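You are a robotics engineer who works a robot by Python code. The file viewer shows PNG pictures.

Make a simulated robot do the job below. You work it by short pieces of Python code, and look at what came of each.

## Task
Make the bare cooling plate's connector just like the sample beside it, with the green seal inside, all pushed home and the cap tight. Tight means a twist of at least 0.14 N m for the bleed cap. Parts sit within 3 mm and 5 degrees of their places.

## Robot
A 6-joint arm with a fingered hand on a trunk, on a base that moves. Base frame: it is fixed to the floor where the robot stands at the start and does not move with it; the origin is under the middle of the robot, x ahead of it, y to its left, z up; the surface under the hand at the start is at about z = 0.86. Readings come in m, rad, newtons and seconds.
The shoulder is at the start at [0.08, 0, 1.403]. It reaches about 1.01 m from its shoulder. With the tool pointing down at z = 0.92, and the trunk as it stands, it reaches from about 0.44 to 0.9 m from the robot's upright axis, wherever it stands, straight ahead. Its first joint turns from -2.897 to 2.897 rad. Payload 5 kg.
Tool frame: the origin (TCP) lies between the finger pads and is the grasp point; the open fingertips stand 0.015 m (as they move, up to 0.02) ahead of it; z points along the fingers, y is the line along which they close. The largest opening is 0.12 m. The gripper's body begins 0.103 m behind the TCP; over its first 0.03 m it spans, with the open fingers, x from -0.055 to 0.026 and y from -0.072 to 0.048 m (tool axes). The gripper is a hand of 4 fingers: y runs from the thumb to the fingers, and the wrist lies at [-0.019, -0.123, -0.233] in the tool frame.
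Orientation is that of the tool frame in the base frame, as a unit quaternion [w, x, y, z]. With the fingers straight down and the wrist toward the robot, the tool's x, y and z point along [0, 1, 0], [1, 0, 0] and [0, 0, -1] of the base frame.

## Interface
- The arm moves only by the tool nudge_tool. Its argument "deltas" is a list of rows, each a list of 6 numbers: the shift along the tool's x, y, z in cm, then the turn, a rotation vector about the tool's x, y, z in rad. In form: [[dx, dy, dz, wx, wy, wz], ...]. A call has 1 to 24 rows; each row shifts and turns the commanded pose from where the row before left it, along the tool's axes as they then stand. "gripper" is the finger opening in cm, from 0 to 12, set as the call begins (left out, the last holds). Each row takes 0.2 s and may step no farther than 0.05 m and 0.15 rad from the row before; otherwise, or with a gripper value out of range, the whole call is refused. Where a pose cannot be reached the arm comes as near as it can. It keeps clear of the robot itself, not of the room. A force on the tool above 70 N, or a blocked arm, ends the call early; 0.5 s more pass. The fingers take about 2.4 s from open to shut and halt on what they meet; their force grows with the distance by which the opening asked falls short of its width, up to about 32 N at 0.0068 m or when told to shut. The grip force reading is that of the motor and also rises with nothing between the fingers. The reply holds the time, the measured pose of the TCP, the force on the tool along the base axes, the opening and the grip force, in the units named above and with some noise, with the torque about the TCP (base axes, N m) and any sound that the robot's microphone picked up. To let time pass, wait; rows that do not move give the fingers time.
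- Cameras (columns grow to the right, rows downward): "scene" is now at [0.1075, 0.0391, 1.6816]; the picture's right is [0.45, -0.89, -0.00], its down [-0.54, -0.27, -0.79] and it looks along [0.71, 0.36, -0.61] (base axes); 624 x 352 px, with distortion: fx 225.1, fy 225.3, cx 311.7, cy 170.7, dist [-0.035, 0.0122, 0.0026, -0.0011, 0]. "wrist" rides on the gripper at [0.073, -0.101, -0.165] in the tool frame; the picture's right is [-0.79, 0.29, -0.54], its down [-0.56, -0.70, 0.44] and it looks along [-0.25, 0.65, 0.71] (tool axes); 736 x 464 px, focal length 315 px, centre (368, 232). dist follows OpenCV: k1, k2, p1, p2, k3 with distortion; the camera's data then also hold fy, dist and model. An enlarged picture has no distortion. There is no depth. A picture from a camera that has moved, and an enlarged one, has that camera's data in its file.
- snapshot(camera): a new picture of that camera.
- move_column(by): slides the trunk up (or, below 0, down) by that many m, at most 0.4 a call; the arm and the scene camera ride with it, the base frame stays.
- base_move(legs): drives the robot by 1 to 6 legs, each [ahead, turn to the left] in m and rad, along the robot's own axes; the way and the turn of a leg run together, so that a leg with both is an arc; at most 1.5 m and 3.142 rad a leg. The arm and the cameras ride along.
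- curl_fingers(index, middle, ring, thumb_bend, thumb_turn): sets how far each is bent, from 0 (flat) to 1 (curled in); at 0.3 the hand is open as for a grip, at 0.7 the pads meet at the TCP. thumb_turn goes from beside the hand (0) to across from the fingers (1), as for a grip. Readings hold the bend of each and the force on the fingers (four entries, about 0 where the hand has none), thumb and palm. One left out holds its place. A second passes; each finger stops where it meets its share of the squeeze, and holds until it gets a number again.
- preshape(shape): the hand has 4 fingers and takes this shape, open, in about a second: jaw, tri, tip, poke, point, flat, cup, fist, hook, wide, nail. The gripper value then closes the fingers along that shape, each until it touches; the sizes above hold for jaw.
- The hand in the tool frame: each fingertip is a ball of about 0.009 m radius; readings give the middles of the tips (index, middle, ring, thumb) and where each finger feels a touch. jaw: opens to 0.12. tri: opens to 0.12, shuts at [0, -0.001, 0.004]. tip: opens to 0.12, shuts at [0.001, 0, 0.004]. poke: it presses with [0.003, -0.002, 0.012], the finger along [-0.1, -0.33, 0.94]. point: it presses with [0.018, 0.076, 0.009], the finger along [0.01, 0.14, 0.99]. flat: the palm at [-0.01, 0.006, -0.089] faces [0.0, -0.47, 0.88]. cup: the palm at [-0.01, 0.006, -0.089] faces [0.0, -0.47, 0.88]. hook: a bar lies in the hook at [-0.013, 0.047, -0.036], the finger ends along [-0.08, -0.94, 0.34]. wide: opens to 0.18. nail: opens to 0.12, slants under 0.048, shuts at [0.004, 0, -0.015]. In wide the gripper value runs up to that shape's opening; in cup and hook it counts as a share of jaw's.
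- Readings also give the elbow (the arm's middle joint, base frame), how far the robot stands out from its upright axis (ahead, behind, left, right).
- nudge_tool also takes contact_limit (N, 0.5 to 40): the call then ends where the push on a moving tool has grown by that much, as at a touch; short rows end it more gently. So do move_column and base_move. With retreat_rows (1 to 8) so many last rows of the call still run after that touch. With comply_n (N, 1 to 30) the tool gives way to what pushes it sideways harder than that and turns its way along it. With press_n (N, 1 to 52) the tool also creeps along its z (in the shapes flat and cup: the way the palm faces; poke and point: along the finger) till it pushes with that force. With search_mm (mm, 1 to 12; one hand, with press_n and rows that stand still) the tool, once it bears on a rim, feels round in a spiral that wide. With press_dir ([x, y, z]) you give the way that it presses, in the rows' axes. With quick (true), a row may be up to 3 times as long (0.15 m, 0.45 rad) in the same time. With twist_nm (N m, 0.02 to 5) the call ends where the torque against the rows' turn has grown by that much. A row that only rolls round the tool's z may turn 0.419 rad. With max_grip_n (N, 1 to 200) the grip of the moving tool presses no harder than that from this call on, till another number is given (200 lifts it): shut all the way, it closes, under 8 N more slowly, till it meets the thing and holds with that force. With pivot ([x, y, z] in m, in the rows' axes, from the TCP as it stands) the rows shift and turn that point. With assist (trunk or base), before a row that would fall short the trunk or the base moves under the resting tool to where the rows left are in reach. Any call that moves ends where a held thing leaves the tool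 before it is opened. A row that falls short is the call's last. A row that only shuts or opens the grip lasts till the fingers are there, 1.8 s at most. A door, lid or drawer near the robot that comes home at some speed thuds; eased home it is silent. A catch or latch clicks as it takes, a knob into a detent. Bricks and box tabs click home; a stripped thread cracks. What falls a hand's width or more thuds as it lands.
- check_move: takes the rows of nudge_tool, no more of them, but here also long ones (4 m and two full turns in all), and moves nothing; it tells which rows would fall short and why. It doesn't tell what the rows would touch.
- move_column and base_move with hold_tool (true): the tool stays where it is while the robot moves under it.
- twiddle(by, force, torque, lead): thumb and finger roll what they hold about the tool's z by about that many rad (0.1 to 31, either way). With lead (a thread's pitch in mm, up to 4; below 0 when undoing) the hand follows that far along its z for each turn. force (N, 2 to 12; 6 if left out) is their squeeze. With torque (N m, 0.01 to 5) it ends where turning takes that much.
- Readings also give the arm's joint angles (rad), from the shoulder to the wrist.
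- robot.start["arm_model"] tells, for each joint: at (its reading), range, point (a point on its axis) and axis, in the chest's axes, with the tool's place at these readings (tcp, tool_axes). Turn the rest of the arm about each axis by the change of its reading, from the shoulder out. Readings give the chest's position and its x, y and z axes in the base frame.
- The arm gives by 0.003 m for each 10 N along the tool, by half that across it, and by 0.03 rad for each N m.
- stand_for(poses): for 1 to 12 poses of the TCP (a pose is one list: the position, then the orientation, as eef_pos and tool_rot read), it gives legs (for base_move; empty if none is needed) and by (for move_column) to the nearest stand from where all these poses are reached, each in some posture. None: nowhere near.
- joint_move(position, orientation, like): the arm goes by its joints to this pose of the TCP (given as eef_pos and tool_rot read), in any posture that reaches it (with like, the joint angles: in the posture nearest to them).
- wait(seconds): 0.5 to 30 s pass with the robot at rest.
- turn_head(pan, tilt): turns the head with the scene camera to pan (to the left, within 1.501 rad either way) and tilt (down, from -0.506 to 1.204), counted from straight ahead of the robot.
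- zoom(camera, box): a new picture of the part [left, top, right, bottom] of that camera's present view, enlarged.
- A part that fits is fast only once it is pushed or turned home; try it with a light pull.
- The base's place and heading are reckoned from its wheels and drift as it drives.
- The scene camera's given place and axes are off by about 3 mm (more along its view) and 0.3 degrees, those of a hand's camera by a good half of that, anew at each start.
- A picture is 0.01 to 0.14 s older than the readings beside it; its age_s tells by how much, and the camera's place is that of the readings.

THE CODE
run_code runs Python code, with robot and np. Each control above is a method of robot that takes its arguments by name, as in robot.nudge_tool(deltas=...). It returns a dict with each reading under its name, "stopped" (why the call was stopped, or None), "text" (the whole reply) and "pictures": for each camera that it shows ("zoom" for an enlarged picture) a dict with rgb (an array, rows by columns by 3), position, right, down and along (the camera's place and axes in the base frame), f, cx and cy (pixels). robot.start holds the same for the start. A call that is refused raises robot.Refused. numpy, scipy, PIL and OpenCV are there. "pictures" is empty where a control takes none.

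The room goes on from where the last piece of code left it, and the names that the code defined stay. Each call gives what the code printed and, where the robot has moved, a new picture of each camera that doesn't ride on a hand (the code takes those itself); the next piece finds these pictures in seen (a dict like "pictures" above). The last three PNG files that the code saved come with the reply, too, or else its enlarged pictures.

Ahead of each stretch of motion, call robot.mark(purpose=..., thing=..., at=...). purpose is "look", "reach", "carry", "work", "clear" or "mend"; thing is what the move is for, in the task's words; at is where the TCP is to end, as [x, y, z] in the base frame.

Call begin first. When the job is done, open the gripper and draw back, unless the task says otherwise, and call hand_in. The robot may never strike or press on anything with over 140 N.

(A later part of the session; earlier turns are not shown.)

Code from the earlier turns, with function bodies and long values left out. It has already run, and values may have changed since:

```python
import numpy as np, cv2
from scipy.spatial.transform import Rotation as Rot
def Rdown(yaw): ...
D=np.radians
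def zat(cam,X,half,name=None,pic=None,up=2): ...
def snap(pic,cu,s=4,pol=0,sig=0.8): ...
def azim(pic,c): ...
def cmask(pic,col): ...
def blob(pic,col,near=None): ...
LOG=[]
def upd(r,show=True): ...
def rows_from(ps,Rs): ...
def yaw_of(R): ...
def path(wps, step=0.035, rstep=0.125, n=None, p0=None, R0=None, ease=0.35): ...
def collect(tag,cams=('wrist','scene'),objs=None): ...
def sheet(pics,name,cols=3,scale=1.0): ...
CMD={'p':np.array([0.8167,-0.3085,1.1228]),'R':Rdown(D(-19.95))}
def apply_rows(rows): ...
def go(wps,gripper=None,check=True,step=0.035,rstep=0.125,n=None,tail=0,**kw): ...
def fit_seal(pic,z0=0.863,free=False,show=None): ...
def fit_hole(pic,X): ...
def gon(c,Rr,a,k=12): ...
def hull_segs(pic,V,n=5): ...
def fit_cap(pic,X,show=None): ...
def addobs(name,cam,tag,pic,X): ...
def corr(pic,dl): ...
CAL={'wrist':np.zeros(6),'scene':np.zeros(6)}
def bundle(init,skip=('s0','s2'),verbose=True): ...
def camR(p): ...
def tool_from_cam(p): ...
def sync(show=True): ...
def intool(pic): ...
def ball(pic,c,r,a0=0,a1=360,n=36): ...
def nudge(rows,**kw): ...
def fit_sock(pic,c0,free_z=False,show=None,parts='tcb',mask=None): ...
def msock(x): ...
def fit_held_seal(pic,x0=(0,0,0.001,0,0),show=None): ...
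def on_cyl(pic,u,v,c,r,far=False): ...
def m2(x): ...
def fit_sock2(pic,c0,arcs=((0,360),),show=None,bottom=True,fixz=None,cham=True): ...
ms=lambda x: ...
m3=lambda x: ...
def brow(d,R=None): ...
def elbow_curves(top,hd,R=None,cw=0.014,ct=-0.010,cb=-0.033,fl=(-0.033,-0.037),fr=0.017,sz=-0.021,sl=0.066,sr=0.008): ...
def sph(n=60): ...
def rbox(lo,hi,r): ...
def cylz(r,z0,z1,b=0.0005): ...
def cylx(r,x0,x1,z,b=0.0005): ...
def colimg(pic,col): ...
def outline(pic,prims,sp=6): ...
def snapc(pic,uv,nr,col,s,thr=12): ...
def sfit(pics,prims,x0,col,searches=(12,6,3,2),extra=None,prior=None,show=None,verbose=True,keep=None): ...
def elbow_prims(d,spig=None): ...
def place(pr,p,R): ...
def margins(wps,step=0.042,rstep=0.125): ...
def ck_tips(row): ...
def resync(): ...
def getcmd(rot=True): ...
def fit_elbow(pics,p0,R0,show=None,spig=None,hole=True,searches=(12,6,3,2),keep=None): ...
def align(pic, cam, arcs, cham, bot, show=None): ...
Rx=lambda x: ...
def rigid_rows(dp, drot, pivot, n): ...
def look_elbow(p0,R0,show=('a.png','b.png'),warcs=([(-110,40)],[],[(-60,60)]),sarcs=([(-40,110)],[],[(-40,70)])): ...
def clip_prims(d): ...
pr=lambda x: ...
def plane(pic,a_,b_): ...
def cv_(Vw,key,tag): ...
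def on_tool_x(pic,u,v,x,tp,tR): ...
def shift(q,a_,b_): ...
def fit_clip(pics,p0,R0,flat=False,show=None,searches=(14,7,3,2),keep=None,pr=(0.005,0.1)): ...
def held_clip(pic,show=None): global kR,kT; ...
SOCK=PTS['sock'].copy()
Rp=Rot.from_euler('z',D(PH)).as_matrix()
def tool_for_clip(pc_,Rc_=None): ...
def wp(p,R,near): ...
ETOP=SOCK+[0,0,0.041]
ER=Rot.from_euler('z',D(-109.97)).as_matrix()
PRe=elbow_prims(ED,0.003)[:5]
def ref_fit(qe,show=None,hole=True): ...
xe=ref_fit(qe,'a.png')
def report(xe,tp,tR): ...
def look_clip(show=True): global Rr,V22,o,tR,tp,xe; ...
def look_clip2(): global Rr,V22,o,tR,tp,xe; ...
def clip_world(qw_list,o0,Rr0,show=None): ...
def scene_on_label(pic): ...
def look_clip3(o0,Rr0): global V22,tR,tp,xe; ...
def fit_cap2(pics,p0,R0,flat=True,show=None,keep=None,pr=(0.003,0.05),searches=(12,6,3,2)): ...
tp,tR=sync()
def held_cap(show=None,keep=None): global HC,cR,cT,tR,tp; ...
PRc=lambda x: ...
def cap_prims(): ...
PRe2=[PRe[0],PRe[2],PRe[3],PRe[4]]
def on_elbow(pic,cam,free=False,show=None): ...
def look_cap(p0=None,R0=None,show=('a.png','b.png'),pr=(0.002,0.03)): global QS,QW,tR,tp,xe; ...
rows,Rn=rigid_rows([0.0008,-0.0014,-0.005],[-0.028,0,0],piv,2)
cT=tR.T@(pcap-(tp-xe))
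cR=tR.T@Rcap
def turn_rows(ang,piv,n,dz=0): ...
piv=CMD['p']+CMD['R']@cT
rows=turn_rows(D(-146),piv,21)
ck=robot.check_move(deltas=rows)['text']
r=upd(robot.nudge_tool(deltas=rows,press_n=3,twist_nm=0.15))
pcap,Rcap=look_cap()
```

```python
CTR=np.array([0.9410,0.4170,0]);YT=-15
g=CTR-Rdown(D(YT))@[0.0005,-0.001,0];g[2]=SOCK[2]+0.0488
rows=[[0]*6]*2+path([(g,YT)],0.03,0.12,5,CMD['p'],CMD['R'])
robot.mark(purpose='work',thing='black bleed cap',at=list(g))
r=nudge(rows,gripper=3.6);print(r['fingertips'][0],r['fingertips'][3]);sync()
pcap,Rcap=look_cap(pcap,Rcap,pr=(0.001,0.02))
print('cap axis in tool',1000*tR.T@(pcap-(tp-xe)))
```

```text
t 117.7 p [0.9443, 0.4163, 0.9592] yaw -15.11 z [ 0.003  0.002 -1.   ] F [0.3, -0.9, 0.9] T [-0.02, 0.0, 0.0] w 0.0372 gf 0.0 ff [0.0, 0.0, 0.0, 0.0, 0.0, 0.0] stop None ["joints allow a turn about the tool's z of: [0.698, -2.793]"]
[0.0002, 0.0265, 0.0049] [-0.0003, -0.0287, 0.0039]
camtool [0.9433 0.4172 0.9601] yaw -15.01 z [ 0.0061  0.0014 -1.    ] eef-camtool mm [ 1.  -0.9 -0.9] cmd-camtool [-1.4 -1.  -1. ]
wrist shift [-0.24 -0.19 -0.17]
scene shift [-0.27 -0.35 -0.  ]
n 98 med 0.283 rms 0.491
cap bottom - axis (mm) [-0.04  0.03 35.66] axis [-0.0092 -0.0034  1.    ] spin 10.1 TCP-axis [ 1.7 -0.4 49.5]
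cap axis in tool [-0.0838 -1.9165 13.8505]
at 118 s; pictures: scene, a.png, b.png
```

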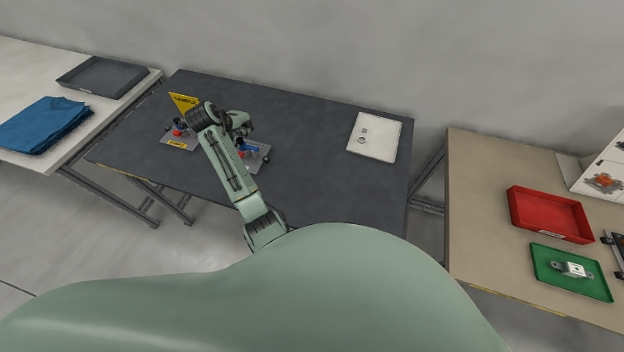

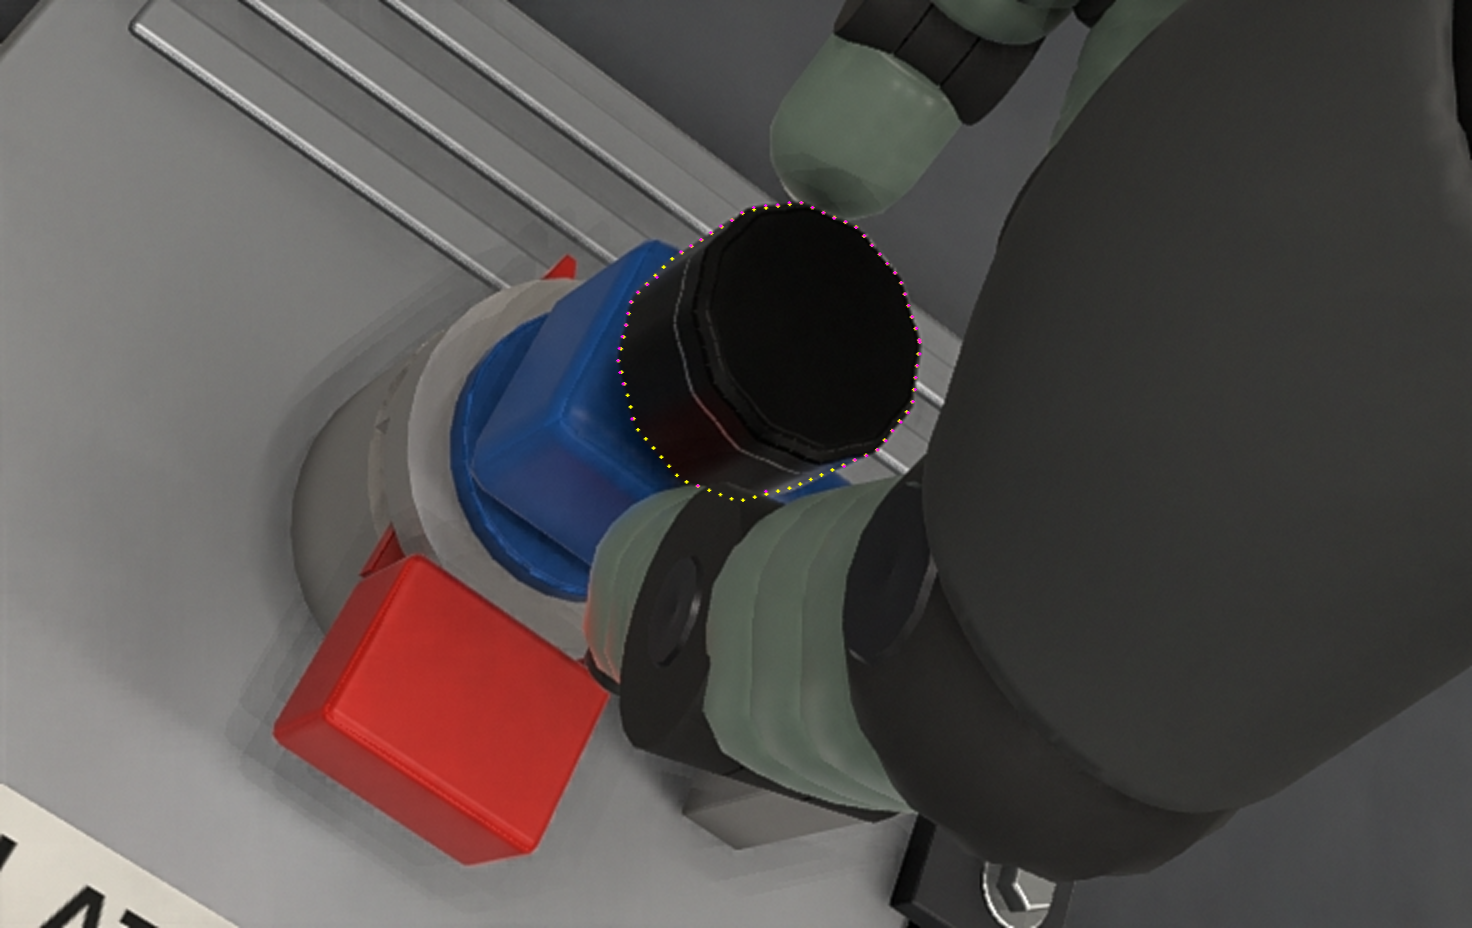

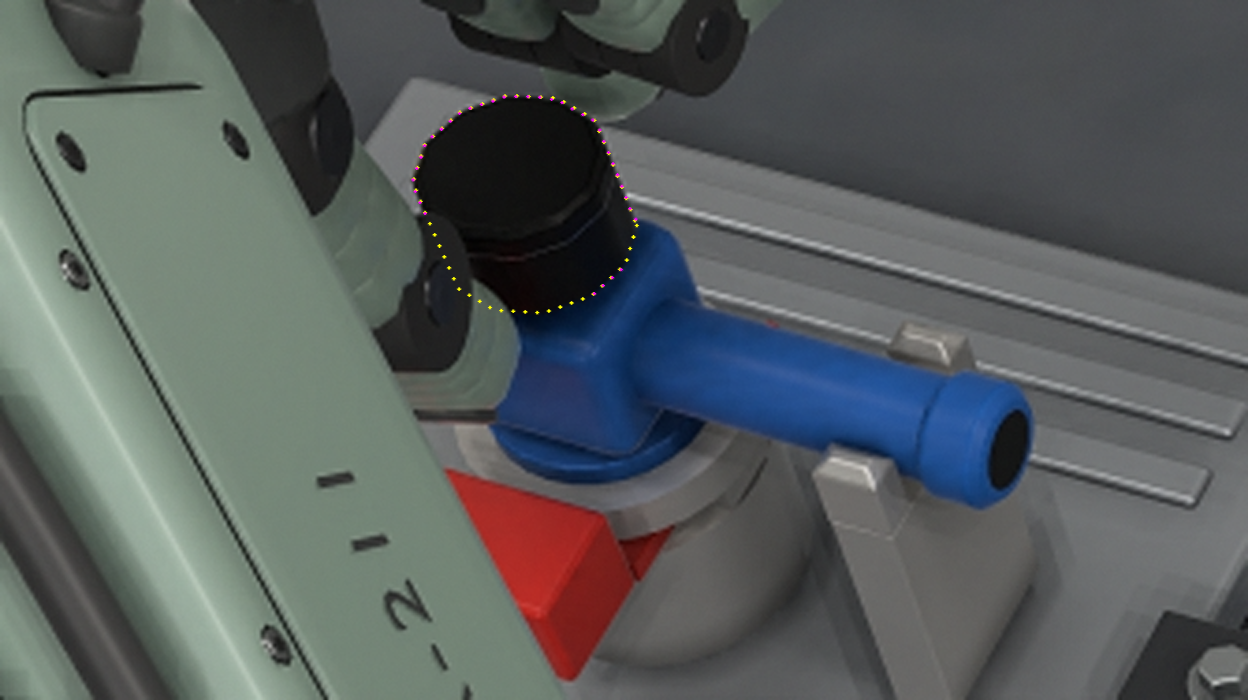

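```python
robot.mark(purpose='work',thing='black bleed cap',at=list(g-[0,0,0.002]))
r=robot.twiddle(by=6.28,force=6,torque=0.18,lead=1.8);upd(r);print(r['fingertips'][0],r['fingertips'][3]);getcmd();sync()
pcap,Rcap=look_cap(pcap-[0,0,0.001],Rcap,pr=(0.002,0.02))
```

```text
t 140.8 p [0.9425, 0.417, 0.9551] yaw -15.11 z [ 0.003  0.002 -1.   ] F [0.1, 0.8, -0.4] T [-0.01, -0.01, -0.02] w 0.0226 gf 0.1 ff [0.1, 0.0, 0.0, 0.1, 0.0, 0.0] stop None ['mean force: [-0.44, 0.2, -0.05]', 'fingers rolled: 6.318', 'strokes: 10']
[0.01, 0.0213, 0.0044] [-0.0089, -0.0225, 0.0038]
true cmd [0.9421 0.4162 0.9572] yaw -14.99 z [-0.0002 -0.0007 -1.    ] was off mm [-0.2  0.1  1.8]
camtool [0.9427 0.4165 0.9578] yaw -15.05 z [ 0.0053 -0.0003 -1.    ] eef-camtool mm [-0.2  0.5 -2.7] cmd-camtool [-0.6 -0.3 -0.6]
wrist shift [ 0.38 -0.03  0.02]
scene shift [-0.24 -0.37 -0.  ]
n 100 med 0.33 rms 0.513
cap bottom - axis (mm) [-0.15  0.1  32.54] axis [ 0.0056 -0.0021  1.    ] spin 17.0 TCP-axis [ 1.6 -0.8 47.6]
at 141 s; pictures: scene, a.png, b.png
```

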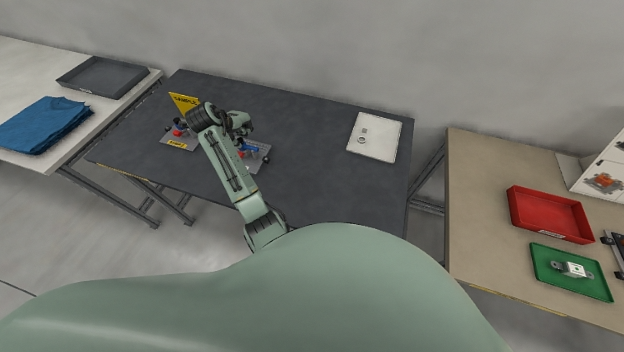

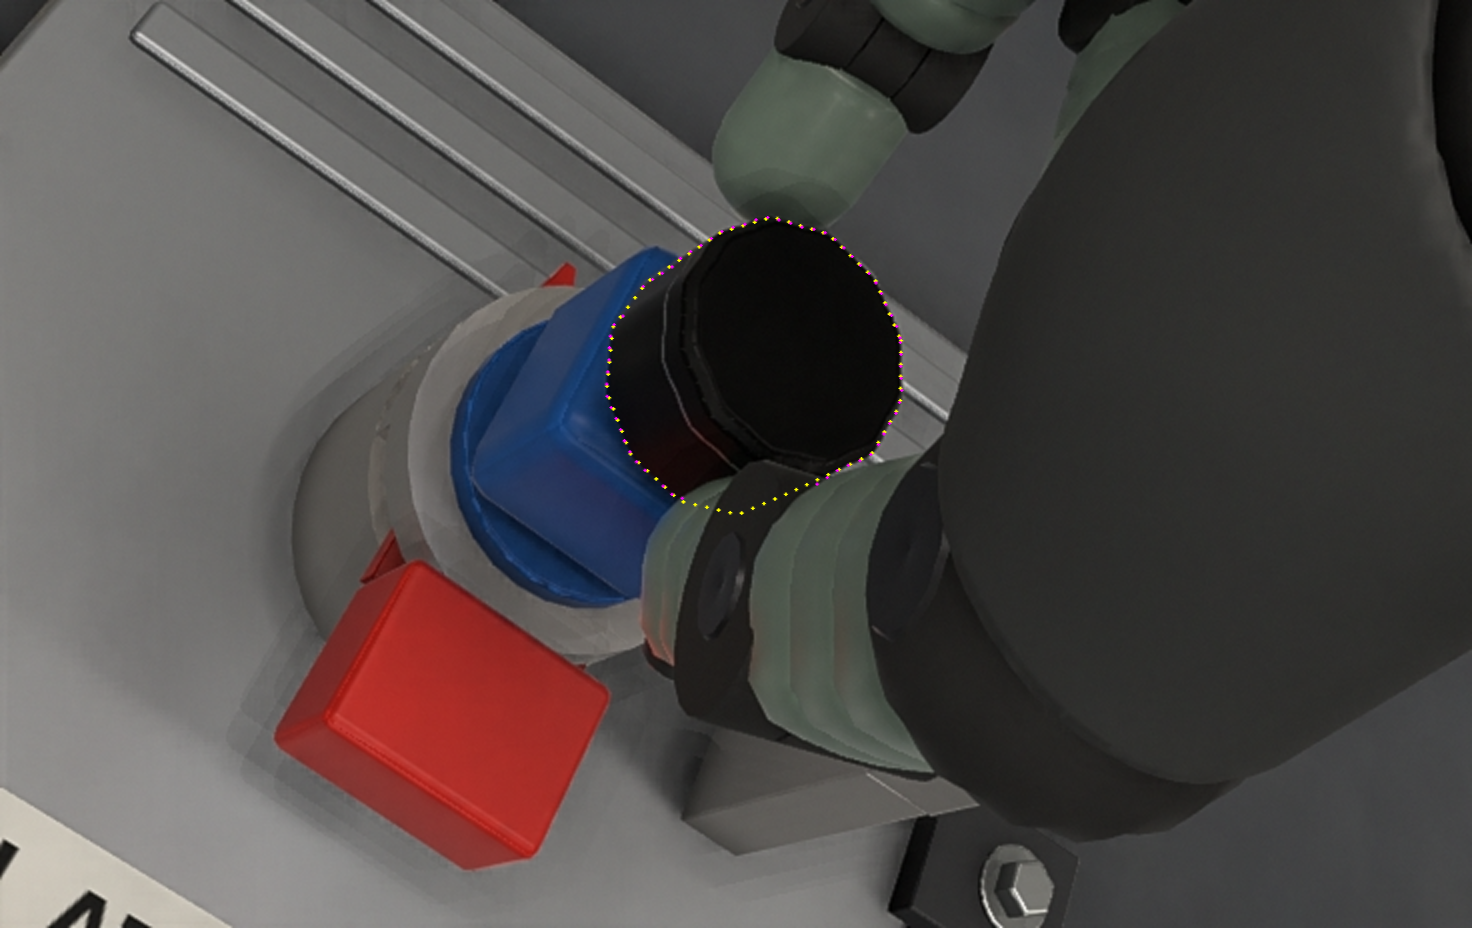

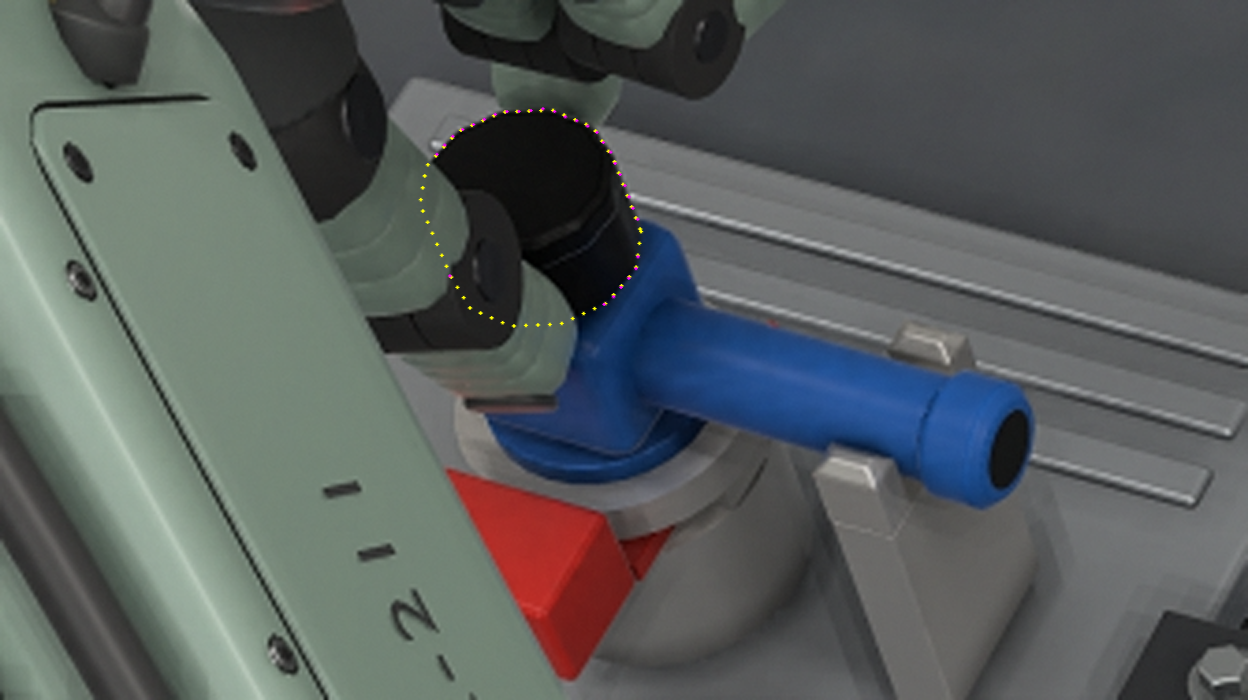

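```python
robot.mark(purpose='work',thing='black bleed cap',at=list(CMD['p']-[0,0,0.003]))
r=robot.twiddle(by=7.5,force=7,torque=0.18,lead=3.0);upd(r);print(r['fingertips'][0],r['fingertips'][3]);getcmd();sync()
pcap,Rcap=look_cap(pcap-[0,0,0.002],Rcap,pr=(0.002,0.02))
```

```text
t 185.0 p [0.9417, 0.4159, 0.9536] yaw 4.94 z [ 0.001  0.01  -1.   ] F [0.0, -0.1, 0.0] T [-0.06, 0.01, 0.0] w 0.0336 gf 0.0 ff [0.0, 0.1, 0.0, 0.1, 0.1, 0.0] stop None ['mean force: [0.66, 0.29, -0.27]', 'fingers rolled: 7.487', 'strokes: 11']
[0.0007, 0.025, 0.0048] [-0.0003, -0.025, 0.003]
true cmd [0.9421 0.4151 0.9539] yaw 5.05 z [ 0.0029  0.0101 -0.9999] was off mm [-0.   1.1  3.4]
camtool [0.9427 0.4168 0.9526] yaw 5.06 z [ 0.0033  0.0117 -0.9999] eef-camtool mm [-1.  -0.9  1. ] cmd-camtool [-0.7 -1.7  1.3]
wrist shift [-1.22  0.86 -0.23]
scene shift [-0.04 -0.11  0.  ]
n 81 med 0.273 rms 0.591
cap bottom - axis (mm) [-0.32  0.1  29.88] axis [ 0.0257 -0.0146  0.9996] spin 15.1 TCP-axis [ 1.5 -2.2 42.7]
at 185 s; pictures: scene, a.png, b.png
```

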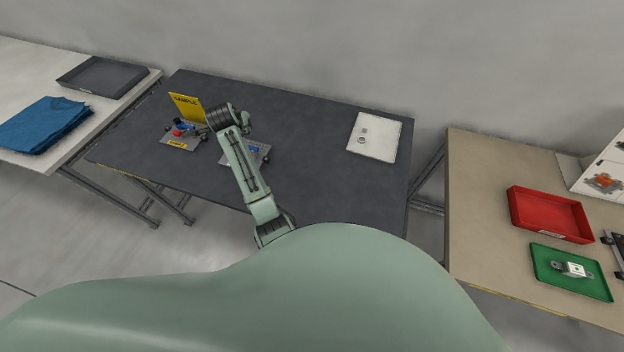

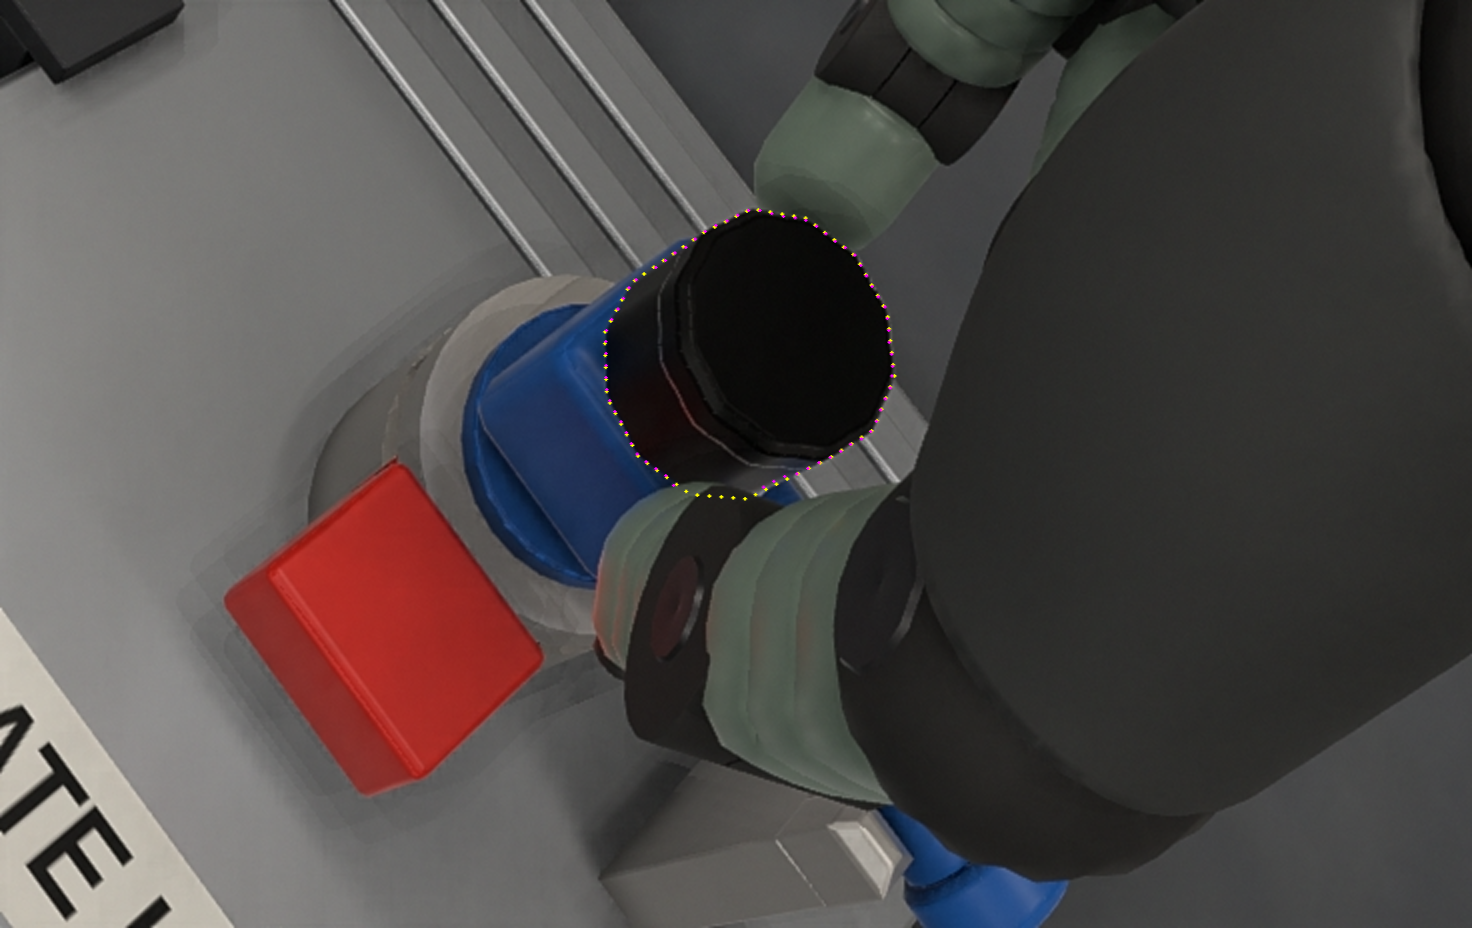

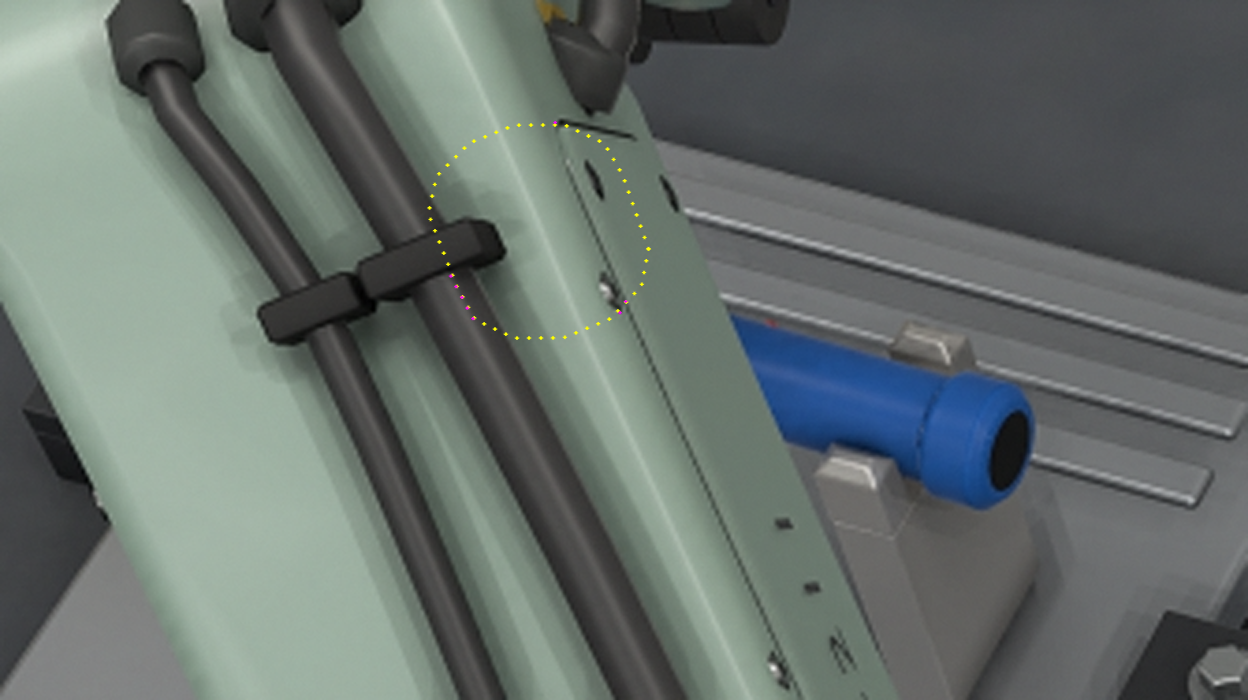

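```python
print(r['text'])
qt=intool(zat('wrist',tp+tR@[0,0,0.006],0.028))
PR=cap_prims();R0=tR.T@Rot.from_euler('z',D(15.1)).as_matrix();p0=tR.T@(pcap-(tp-xe))
x=sfit([qt],lambda x:place(PR,x[:3],R0@Rot.from_euler('z',x[3]).as_matrix()),np.r_[p0,0],'k',(10,5,3,2),prior=lambda x:(x[:3]-p0)/0.001,show=['a.png'])
cT=x[:3];print('cap in tool',1000*p0,1000*cT,'spin',15.1+np.degrees(x[3]))
def torque_mean(n=4):
    T_=[];F_=[]
    for i in range(n):
        rr=robot.wait(seconds=0.5);T_.append(rr['torque']);F_.append(rr['mean force'])
    upd(rr,False);T_=np.array(T_);print('Tz',T_[:,2],'mean T',T_.mean(0).round(3),'F',np.mean(F_,0).round(2));return T_.mean(0),np.mean(F_,0)
print('idle Tz so far',np.mean([l['torque'][2] for l in LOG if max(l['finger forces'])<0.3]).round(4),np.std([l['torque'][2] for l in LOG if max(l['finger forces'])<0.3]).round(4))
```

```text
t: 185.0
eef_pos: [0.9417, 0.4159, 0.9536]
tool_rot: [-0.003, 0.676, 0.737, 0.004]
ft_force: [0.0, -0.1, 0.0]
mean force: [0.66, 0.29, -0.27]
torque: [-0.06, 0.01, 0.0]
grip_width: 0.0336
grip_force: 0.0
shape: tip
bend: [0.58, 0.93, 0.95, 0.58, 1.0]
finger forces: [0.0, 0.1, 0.0, 0.1, 0.1, 0.0]
fingertips: [[0.0007, 0.025, 0.0048], [-0.0106, -0.004, -0.0558], [-0.0327, -0.0079, -0.0655], [-0.0003, -0.025, 0.003]]
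joint angles: [-0.827, 0.475, 0.0, 1.735, -0.225, -1.597, 0.319]
elbow: [0.5568, 0.2465, 1.0142]
trunk travel left (down, up): [-0.638, 0.202]
robot x, y, heading: [0.287, 0.1738, -0.354]
stands out: [0.594, 0.296, 0.497, 0.338]
chest position: [0.287, 0.1722, 1.359]
chest axes: [[0.9398, -0.3417, 0.0], [0.3417, 0.9398, -0.0001], [0.0001, 0.0001, 1.0]]
head pan, tilt: [0.332, 0.998]
fingers rolled: 7.487
strokes: 11
n 116 med 0.349 rms 0.545
cap in tool [ 2.3318 -1.7104 12.8013] [ 2.1209 -1.5056 12.8447] spin 14.479527427742894
idle Tz so far 0.0 0.015
at 185 s; pictures: a.png
```

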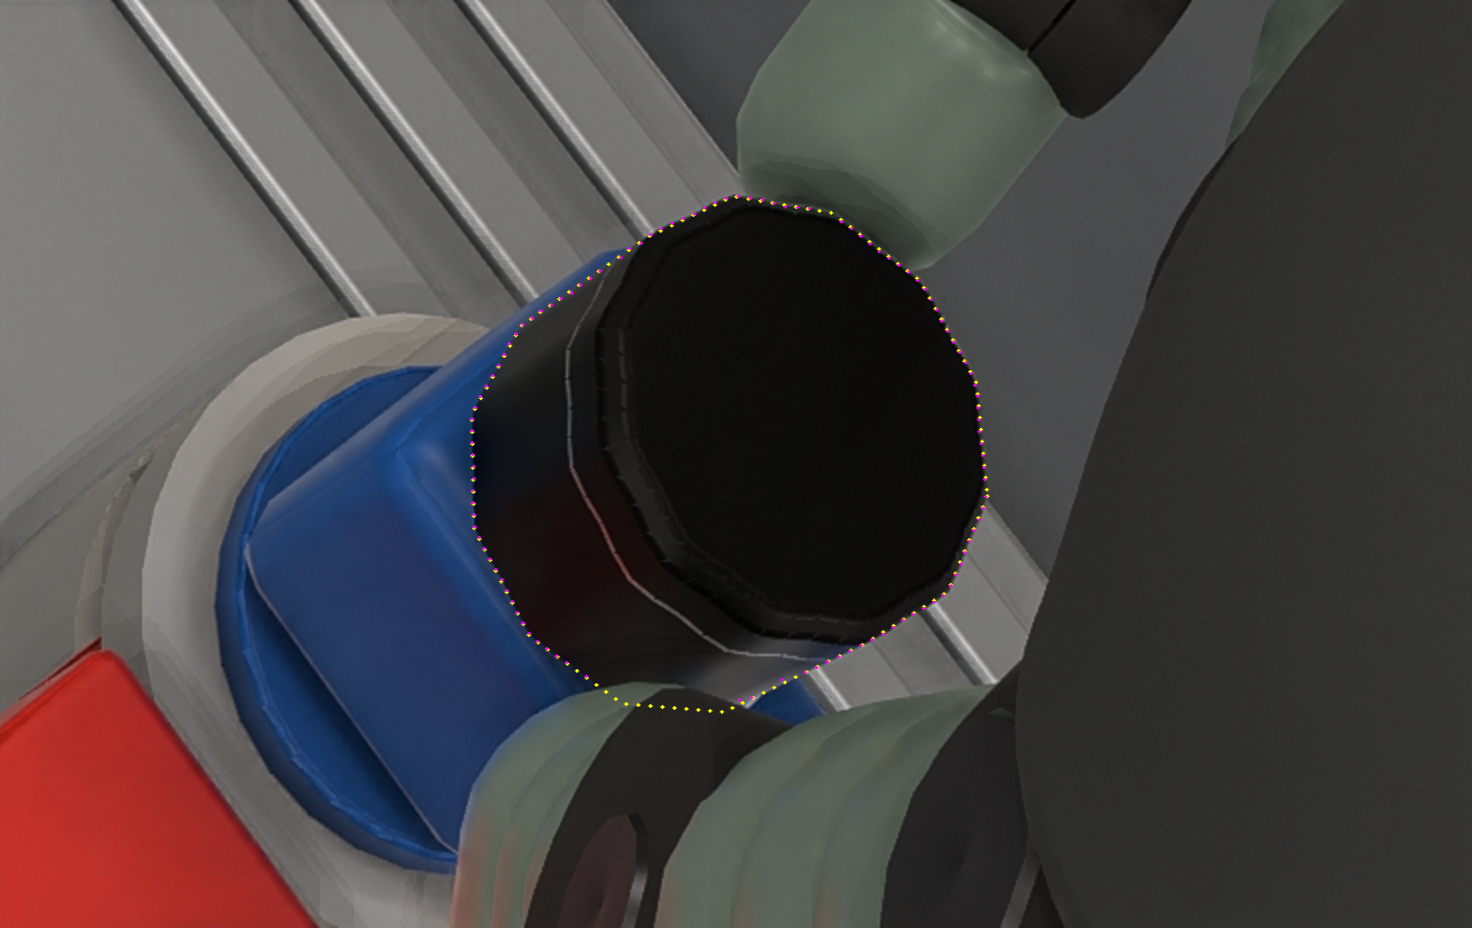

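```python
import inspect
print(CMD, cT)
r=robot.snapshot(camera='wrist')
print(r['text'])
from PIL import Image
Image.fromarray(r['pictures']['wrist']['rgb']).save('w.png')
```

```text
{'p': array([0.9421, 0.4151, 0.9539]), 'R': array([[-0.088 ,  0.9961,  0.0029],
       [ 0.9961,  0.088 ,  0.0101],
       [ 0.0098,  0.0037, -0.9999]])} [ 0.0021 -0.0015  0.0128]
taken
at 185 s; pictures: w.png
```

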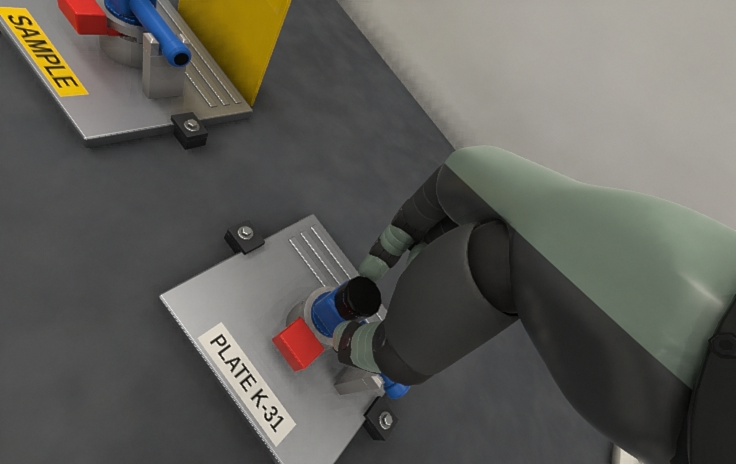

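```python
robot.mark(purpose='work',thing='black bleed cap',at=[float(v) for v in CMD['p']])
piv=CMD['p']+CMD['R']@cT
r=nudge([[0.07,0,0,0,0,0],[0.07,0,0,0,0,0],[0]*6,[0]*6],gripper=0,max_grip_n=28)
print(r['text'])
print(piv)
r=robot.snapshot(camera='wrist')
z=robot.zoom(camera='wrist',box=[280,230,440,390]);Image.fromarray(z['pictures']['zoom']['rgb']).save('w.png')
```

```text
t 186.9 p [0.9422, 0.4164, 0.9522] yaw 4.87 z [ 0.002  0.011 -1.   ] F [0.0, -1.7, 0.4] T [-0.02, -0.04, -0.03] w 0.0205 gf 27.8 ff [25.6, 0.1, 0.0, 0.1, 26.5, 0.0] stop None ['mean force: [-0.93, -1.95, 0.14]', 'touch: [[0.002, 0.0122, 0.004], -, -, [0.0, -0.0144, 0.0013]]', "joints allow a turn about the tool's z of: [1.222, -2.443]"]
t: 186.9
eef_pos: [0.9422, 0.4164, 0.9522]
tool_rot: [-0.003, 0.676, 0.736, 0.005]
ft_force: [0.0, -1.7, 0.4]
mean force: [-0.93, -1.95, 0.14]
torque: [-0.02, -0.04, -0.03]
grip_width: 0.0205
grip_force: 27.8
shape: tip
bend: [0.64, 1.0, 1.0, 0.62, 1.0]
finger forces: [25.6, 0.1, 0.0, 0.1, 26.5, 0.0]
fingertips: [[0.0013, 0.0178, 0.0042], [-0.0105, -0.0033, -0.0691], [-0.0333, -0.0058, -0.0764], [0.0004, -0.0204, 0.0028]]
touch: [[0.002, 0.0122, 0.004], -, -, [0.0, -0.0144, 0.0013]]
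joint angles: [-0.829, 0.475, 0.0, 1.731, -0.229, -1.592, 0.321]
elbow: [0.5568, 0.2465, 1.0142]
joints allow a turn about the tool's z of: [1.222, -2.443]
trunk travel left (down, up): [-0.638, 0.202]
robot x, y, heading: [0.287, 0.1738, -0.354]
stands out: [0.594, 0.296, 0.498, 0.338]
chest position: [0.2871, 0.1719, 1.359]
chest axes: [[0.9398, -0.3417, -0.0002], [0.3417, 0.9398, 0.0], [0.0002, -0.0001, 1.0]]
head pan, tilt: [0.332, 0.998]
[0.9404 0.4172 0.941 ]
at 187 s; pictures: scene, w.png
```

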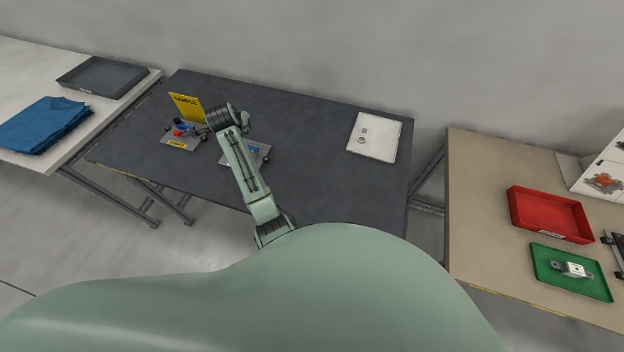

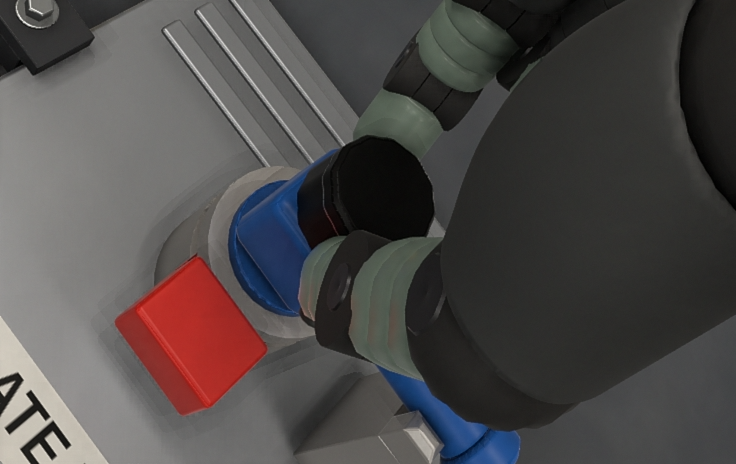

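```python
piv=CMD['p']+CMD['R']@np.array([0.0008,-0.0012,0.0128])
rows=turn_rows(D(-42),piv,22)
print(robot.check_move(deltas=rows)['text'][:200])
r=nudge(rows,twist_nm=0.18)
print(r['text'])
T,F=torque_mean(2)
z=robot.zoom(camera='wrist',box=[280,230,440,390]);Image.fromarray(z['pictures']['zoom']['rgb']).save('w.png')
```

```text
every row is in reach
fingertips at the last pose, as now bent (base frame): [[0.957, 0.407, 0.95], [0.932, 0.409, 1.023], [0.917, 0.393, 1.03], [0.926, 0.429, 0.951]]
t 189.6 p [0.9426, 0.4151, 0.9531] yaw -10.14 z [ 0.014  0.012 -1.   ] F [0.9, -2.8, 0.6] T [0.03, -0.09, 0.07] w 0.0194 gf 27.9 ff [25.9, 0.0, 0.0, 0.1, 25.4, 0.1] stop stopped in row 9: the torque grew by the amount asked; the commanded pose is now the measured one ['touch: [[0.0032, 0.0127, 0.0049], -, -, [-0.0027, -0.0129, 0.001]]', "joints allow a turn about the tool's z of: [0.873, -2.793]", 'stopped in row 9: the torque grew by the amount asked; the commanded pose is now the measured one']
true cmd [0.9422 0.4169 0.9531] yaw 5.05 z [ 0.0029  0.0101 -0.9999] was off mm [-0.2 -0.4  0.8]
t: 189.6
eef_pos: [0.9426, 0.4151, 0.9531]
tool_rot: [0.0, 0.767, 0.642, 0.009]
ft_force: [0.9, -2.8, 0.6]
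torque: [0.03, -0.09, 0.07]
grip_width: 0.0194
grip_force: 27.9
shape: tip
bend: [0.64, 1.0, 1.0, 0.62, 1.0]
finger forces: [25.9, 0.0, 0.0, 0.1, 25.4, 0.1]
fingertips: [[0.0046, 0.0177, 0.0044], [-0.0105, -0.0033, -0.0691], [-0.0334, -0.0056, -0.0775], [-0.0026, -0.0204, 0.0027]]
touch: [[0.0032, 0.0127, 0.0049], -, -, [-0.0027, -0.0129, 0.001]]
joint angles: [-0.89, 0.496, 0.0, 1.693, -0.407, -1.646, 0.579]
elbow: [0.5605, 0.2604, 1.0194]
joints allow a turn about the tool's z of: [0.873, -2.793]
trunk travel left (down, up): [-0.638, 0.202]
robot x, y, heading: [0.287, 0.1738, -0.354]
stands out: [0.586, 0.296, 0.52, 0.338]
chest position: [0.2874, 0.172, 1.359]
chest axes: [[0.9397, -0.3419, -0.0004], [0.3419, 0.9397, -0.0001], [0.0004, -0.0001, 1.0]]
head pan, tilt: [0.332, 0.998]
stopped in row 9: the torque grew by the amount asked; the commanded pose is now the measured one
Tz [0.09 0.14] mean T [ 0.    -0.12   0.115] F [ 0.35 -2.84  0.08]
at 191 s; pictures: scene, w.png
```

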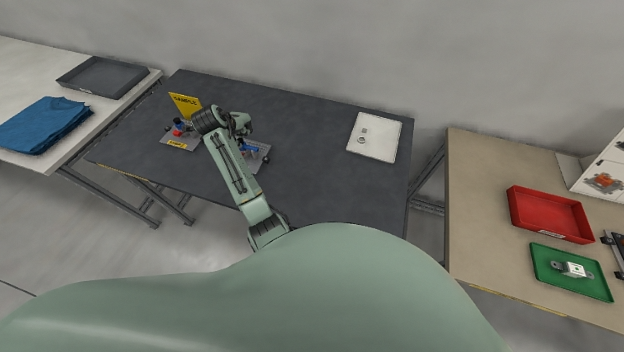

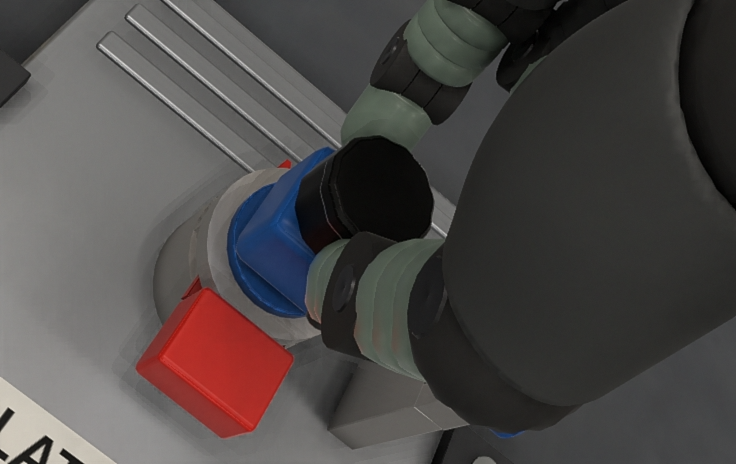

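```python
getcmd()
piv=np.array([SOCK[0],SOCK[1],0.941])
piv=CMD['p']+CMD['R']@np.array([0.0008,-0.0012,0.0128]);print(piv)
rows=turn_rows(D(-8),piv,6)+[[0]*6]*2
r=nudge(rows,twist_nm=0.13)
print(r['fingertips'],r['touch'])
T,F=torque_mean(3)
z=robot.zoom(camera='wrist',box=[280,230,440,390]);Image.fromarray(z['pictures']['zoom']['rgb']).save('w.png')
```

```text
true cmd [0.9422 0.4169 0.9531] yaw -10.14 z [ 0.0095  0.0123 -0.9999] was off mm [-0.1  0.   0. ]
[0.9413 0.418  0.9403]
t 193.4 p [0.9423, 0.4141, 0.9529] yaw -15.21 z [ 0.017  0.011 -1.   ] F [-0.7, -1.9, 1.0] T [0.02, -0.07, 0.29] w 0.0197 gf 28.5 ff [26.9, 0.0, 0.0, 0.0, 26.4, 0.0] stop stopped in row 6: the torque grew by the amount asked; the commanded pose is now the measured one ['touch: [[0.0005, 0.0119, 0.0046], -, -, [0.0027, -0.0142, 0.0016]]', "joints allow a turn about the tool's z of: [0.873, -2.793]", 'stopped in row 6: the torque grew by the amount asked; the commanded pose is now the measured one']
true cmd [0.9419 0.4158 0.9529] yaw -10.14 z [ 0.0095  0.0123 -0.9999] was off mm [0.4 1.1 0.2]
[[0.0011, 0.0166, 0.0056], [-0.0105, -0.0033, -0.0691], [-0.0334, -0.0056, -0.0775], [0.0013, -0.0201, 0.0032]] [[0.0005, 0.0119, 0.0046], None, None, [0.0027, -0.0142, 0.0016]]
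Tz [0.27 0.26 0.25] mean T [ 0.   -0.04  0.26] F [ 0.23 -1.2   0.25]
at 195 s; pictures: scene, w.png
```

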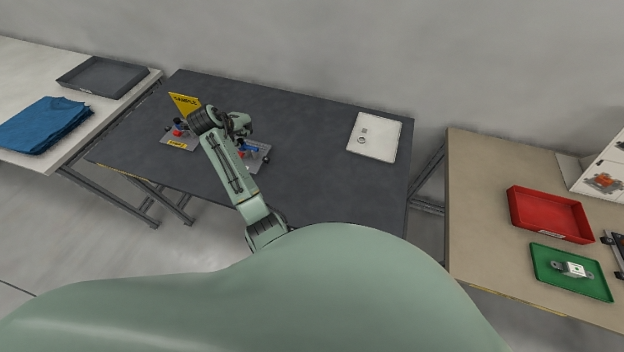

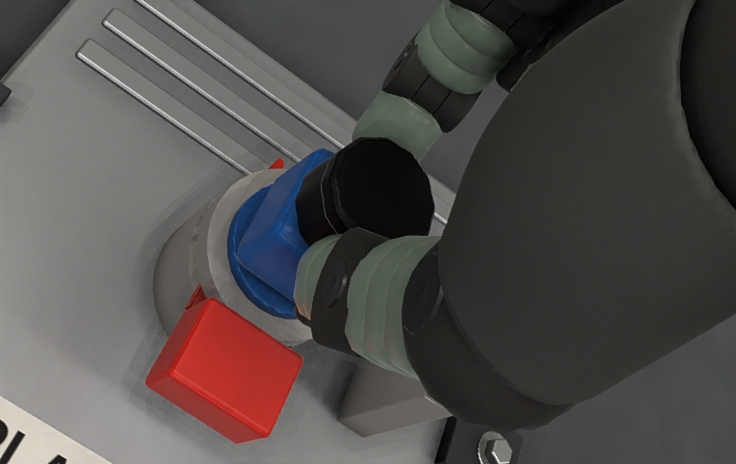

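```python
getcmd()
p0=CMD['p'].copy();y0=yaw_of(CMD['R'])
end=np.array([0.885,0.285,1.05])
wps=[(p0+[0,0,0.02],y0),(p0+[-0.003,-0.005,0.05],y0),(p0+[-0.025,-0.05,0.085],y0),(end,y0)]
rows=[[0]*6]*3+path(wps,0.025,0.125,None,CMD['p'],CMD['R'])
print(np.round(rows,2))
print(robot.check_move(deltas=rows)['text'])
try: print(margins(wps))
except Exception as e: print(e)
```

```text
true cmd [0.9419 0.4158 0.9529] yaw -15.42 z [ 0.015   0.0081 -0.9999] was off mm [0. 0. 0.]
[[ 0.    0.    0.    0.    0.    0.  ]
 [ 0.    0.    0.    0.    0.    0.  ]
 [ 0.    0.    0.    0.    0.    0.  ]
 [ 0.02  0.02 -1.35  0.01 -0.01  0.  ]
 [-0.07 -0.02 -1.6   0.   -0.    0.  ]
 [-0.46 -0.13 -1.95  0.    0.    0.  ]
 [-1.49 -0.32 -1.84  0.    0.    0.  ]
 [-2.27 -0.42 -1.33  0.    0.    0.  ]
 [-2.53 -0.38 -0.75  0.    0.    0.  ]
 [-2.36 -0.29 -0.46  0.    0.    0.  ]
 [-1.99 -0.2  -0.26  0.    0.    0.  ]
 [-1.6  -0.14 -0.12  0.    0.    0.  ]
 [-1.35 -0.1  -0.03  0.    0.    0.  ]]
every row is in reach
fingertips at the last pose, as now bent (base frame): [[0.902, 0.282, 1.045], [0.879, 0.275, 1.119], [0.871, 0.255, 1.128], [0.866, 0.291, 1.047]]
6 rows; max d 0.558 max bend 2.02 min elbow z 1.013
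[[  0.9418   0.4156   0.9768 -15.419    0.558    1.7398   1.0319]
 [  0.9373   0.4079   1.0088 -15.419    0.5426   1.816    1.0388]
 [  0.9219   0.3767   1.0338 -15.419    0.5091   1.9025   1.0348]
 [  0.9052   0.3384   1.0446 -15.419    0.475    1.9624   1.0255]
 [  0.8932   0.3074   1.049  -15.419    0.4506   1.9975   1.0183]
 [  0.885    0.285    1.05   -15.419    0.4346   2.0155   1.013 ]]
at 195 s; pictures: scene
```

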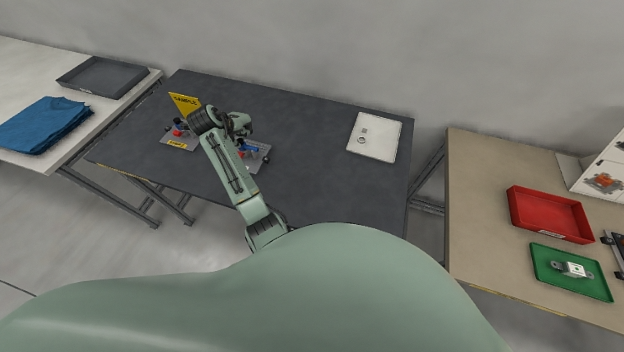

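```python
for end in ([0.93,0.27,1.03],[0.94,0.26,1.04],[0.92,0.27,1.02],[0.95,0.24,1.04]):
    end=np.array(end)
    wps=[(p0+[0,0,0.02],y0),(p0+[0,-0.005,0.045],y0),(p0+[-0.003,-0.05,0.07],y0),(end,y0)]
    m=margins(wps)
```

```text
6 rows; max d 0.558 max bend 1.90 min elbow z 1.018
6 rows; max d 0.558 max bend 1.90 min elbow z 1.025
6 rows; max d 0.558 max bend 1.89 min elbow z 1.011
7 rows; max d 0.558 max bend 1.89 min elbow z 1.027
at 195 s; pictures: none, as the robot has not moved
```

```python
end=np.array([0.935,0.26,1.04])
wps=[(p0+[0,0,0.02],y0),(p0+[0,-0.005,0.045],y0),(p0+[-0.003,-0.05,0.07],y0),(end,y0)]
robot.mark(purpose='clear',thing='black bleed cap',at=[float(v) for v in end])
rows=[[0]*6]*2+path(wps,0.025,0.125,None,CMD['p'],CMD['R'])
print(robot.check_move(deltas=rows)['text'][:40])
r=nudge(rows,gripper=4.5)
print(r['text'])
w=robot.snapshot(camera='wrist');Image.fromarray(w['pictures']['wrist']['rgb']).save('w.png')
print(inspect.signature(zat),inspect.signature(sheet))
```

```text
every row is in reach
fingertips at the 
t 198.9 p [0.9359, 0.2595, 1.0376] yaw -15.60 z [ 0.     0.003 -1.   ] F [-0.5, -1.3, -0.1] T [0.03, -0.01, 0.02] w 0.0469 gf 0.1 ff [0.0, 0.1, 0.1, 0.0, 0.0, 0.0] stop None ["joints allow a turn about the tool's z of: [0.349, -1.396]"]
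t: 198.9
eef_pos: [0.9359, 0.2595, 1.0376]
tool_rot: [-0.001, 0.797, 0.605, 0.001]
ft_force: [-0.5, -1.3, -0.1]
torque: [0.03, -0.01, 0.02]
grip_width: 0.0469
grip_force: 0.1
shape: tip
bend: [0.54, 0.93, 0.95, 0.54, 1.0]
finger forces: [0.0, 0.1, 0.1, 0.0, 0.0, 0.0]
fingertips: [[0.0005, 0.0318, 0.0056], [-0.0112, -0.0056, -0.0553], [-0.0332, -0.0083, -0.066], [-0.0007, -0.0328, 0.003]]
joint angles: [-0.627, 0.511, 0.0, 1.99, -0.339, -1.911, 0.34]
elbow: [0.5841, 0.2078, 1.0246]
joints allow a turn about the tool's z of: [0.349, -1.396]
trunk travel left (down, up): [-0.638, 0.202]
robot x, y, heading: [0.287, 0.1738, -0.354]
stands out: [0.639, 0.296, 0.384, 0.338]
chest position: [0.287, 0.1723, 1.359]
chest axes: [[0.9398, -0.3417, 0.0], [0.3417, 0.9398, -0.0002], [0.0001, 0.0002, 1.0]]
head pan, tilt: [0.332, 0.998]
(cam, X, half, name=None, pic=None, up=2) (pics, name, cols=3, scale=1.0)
at 199 s; pictures: scene, w.png
```

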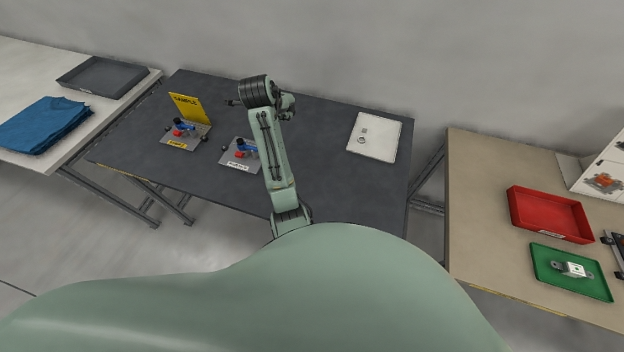

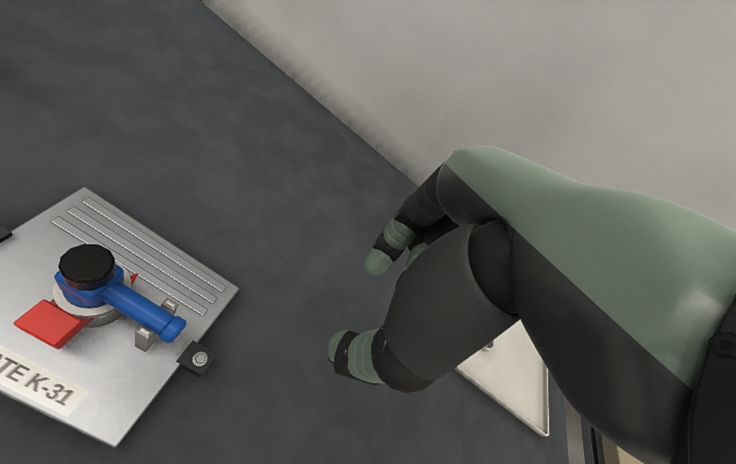

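```python
z1=robot.zoom(camera='scene',box=[214,132,274,166])['pictures']['zoom']
z2=robot.zoom(camera='scene',box=[153,110,213,144])['pictures']['zoom']
z3=robot.zoom(camera='wrist',box=[0,220,220,360])['pictures']['zoom']
z4=robot.zoom(camera='scene',box=[330,105,420,170])['pictures']['zoom']
a=np.vstack([z1['rgb'],z2['rgb']]) if z1['rgb'].shape[1]==z2['rgb'].shape[1] else None
Image.fromarray(a).resize((a.shape[1]*3//2,a.shape[0]*3//2),Image.LANCZOS).save('a.png')
Image.fromarray(z3['rgb']).resize((z3['rgb'].shape[1]*3//2,z3['rgb'].shape[0]*3//2),Image.LANCZOS).save('b.png')
Image.fromarray(z4['rgb']).save('c.png')
```

```text
at 199 s; pictures: a.png, b.png, c.png
```

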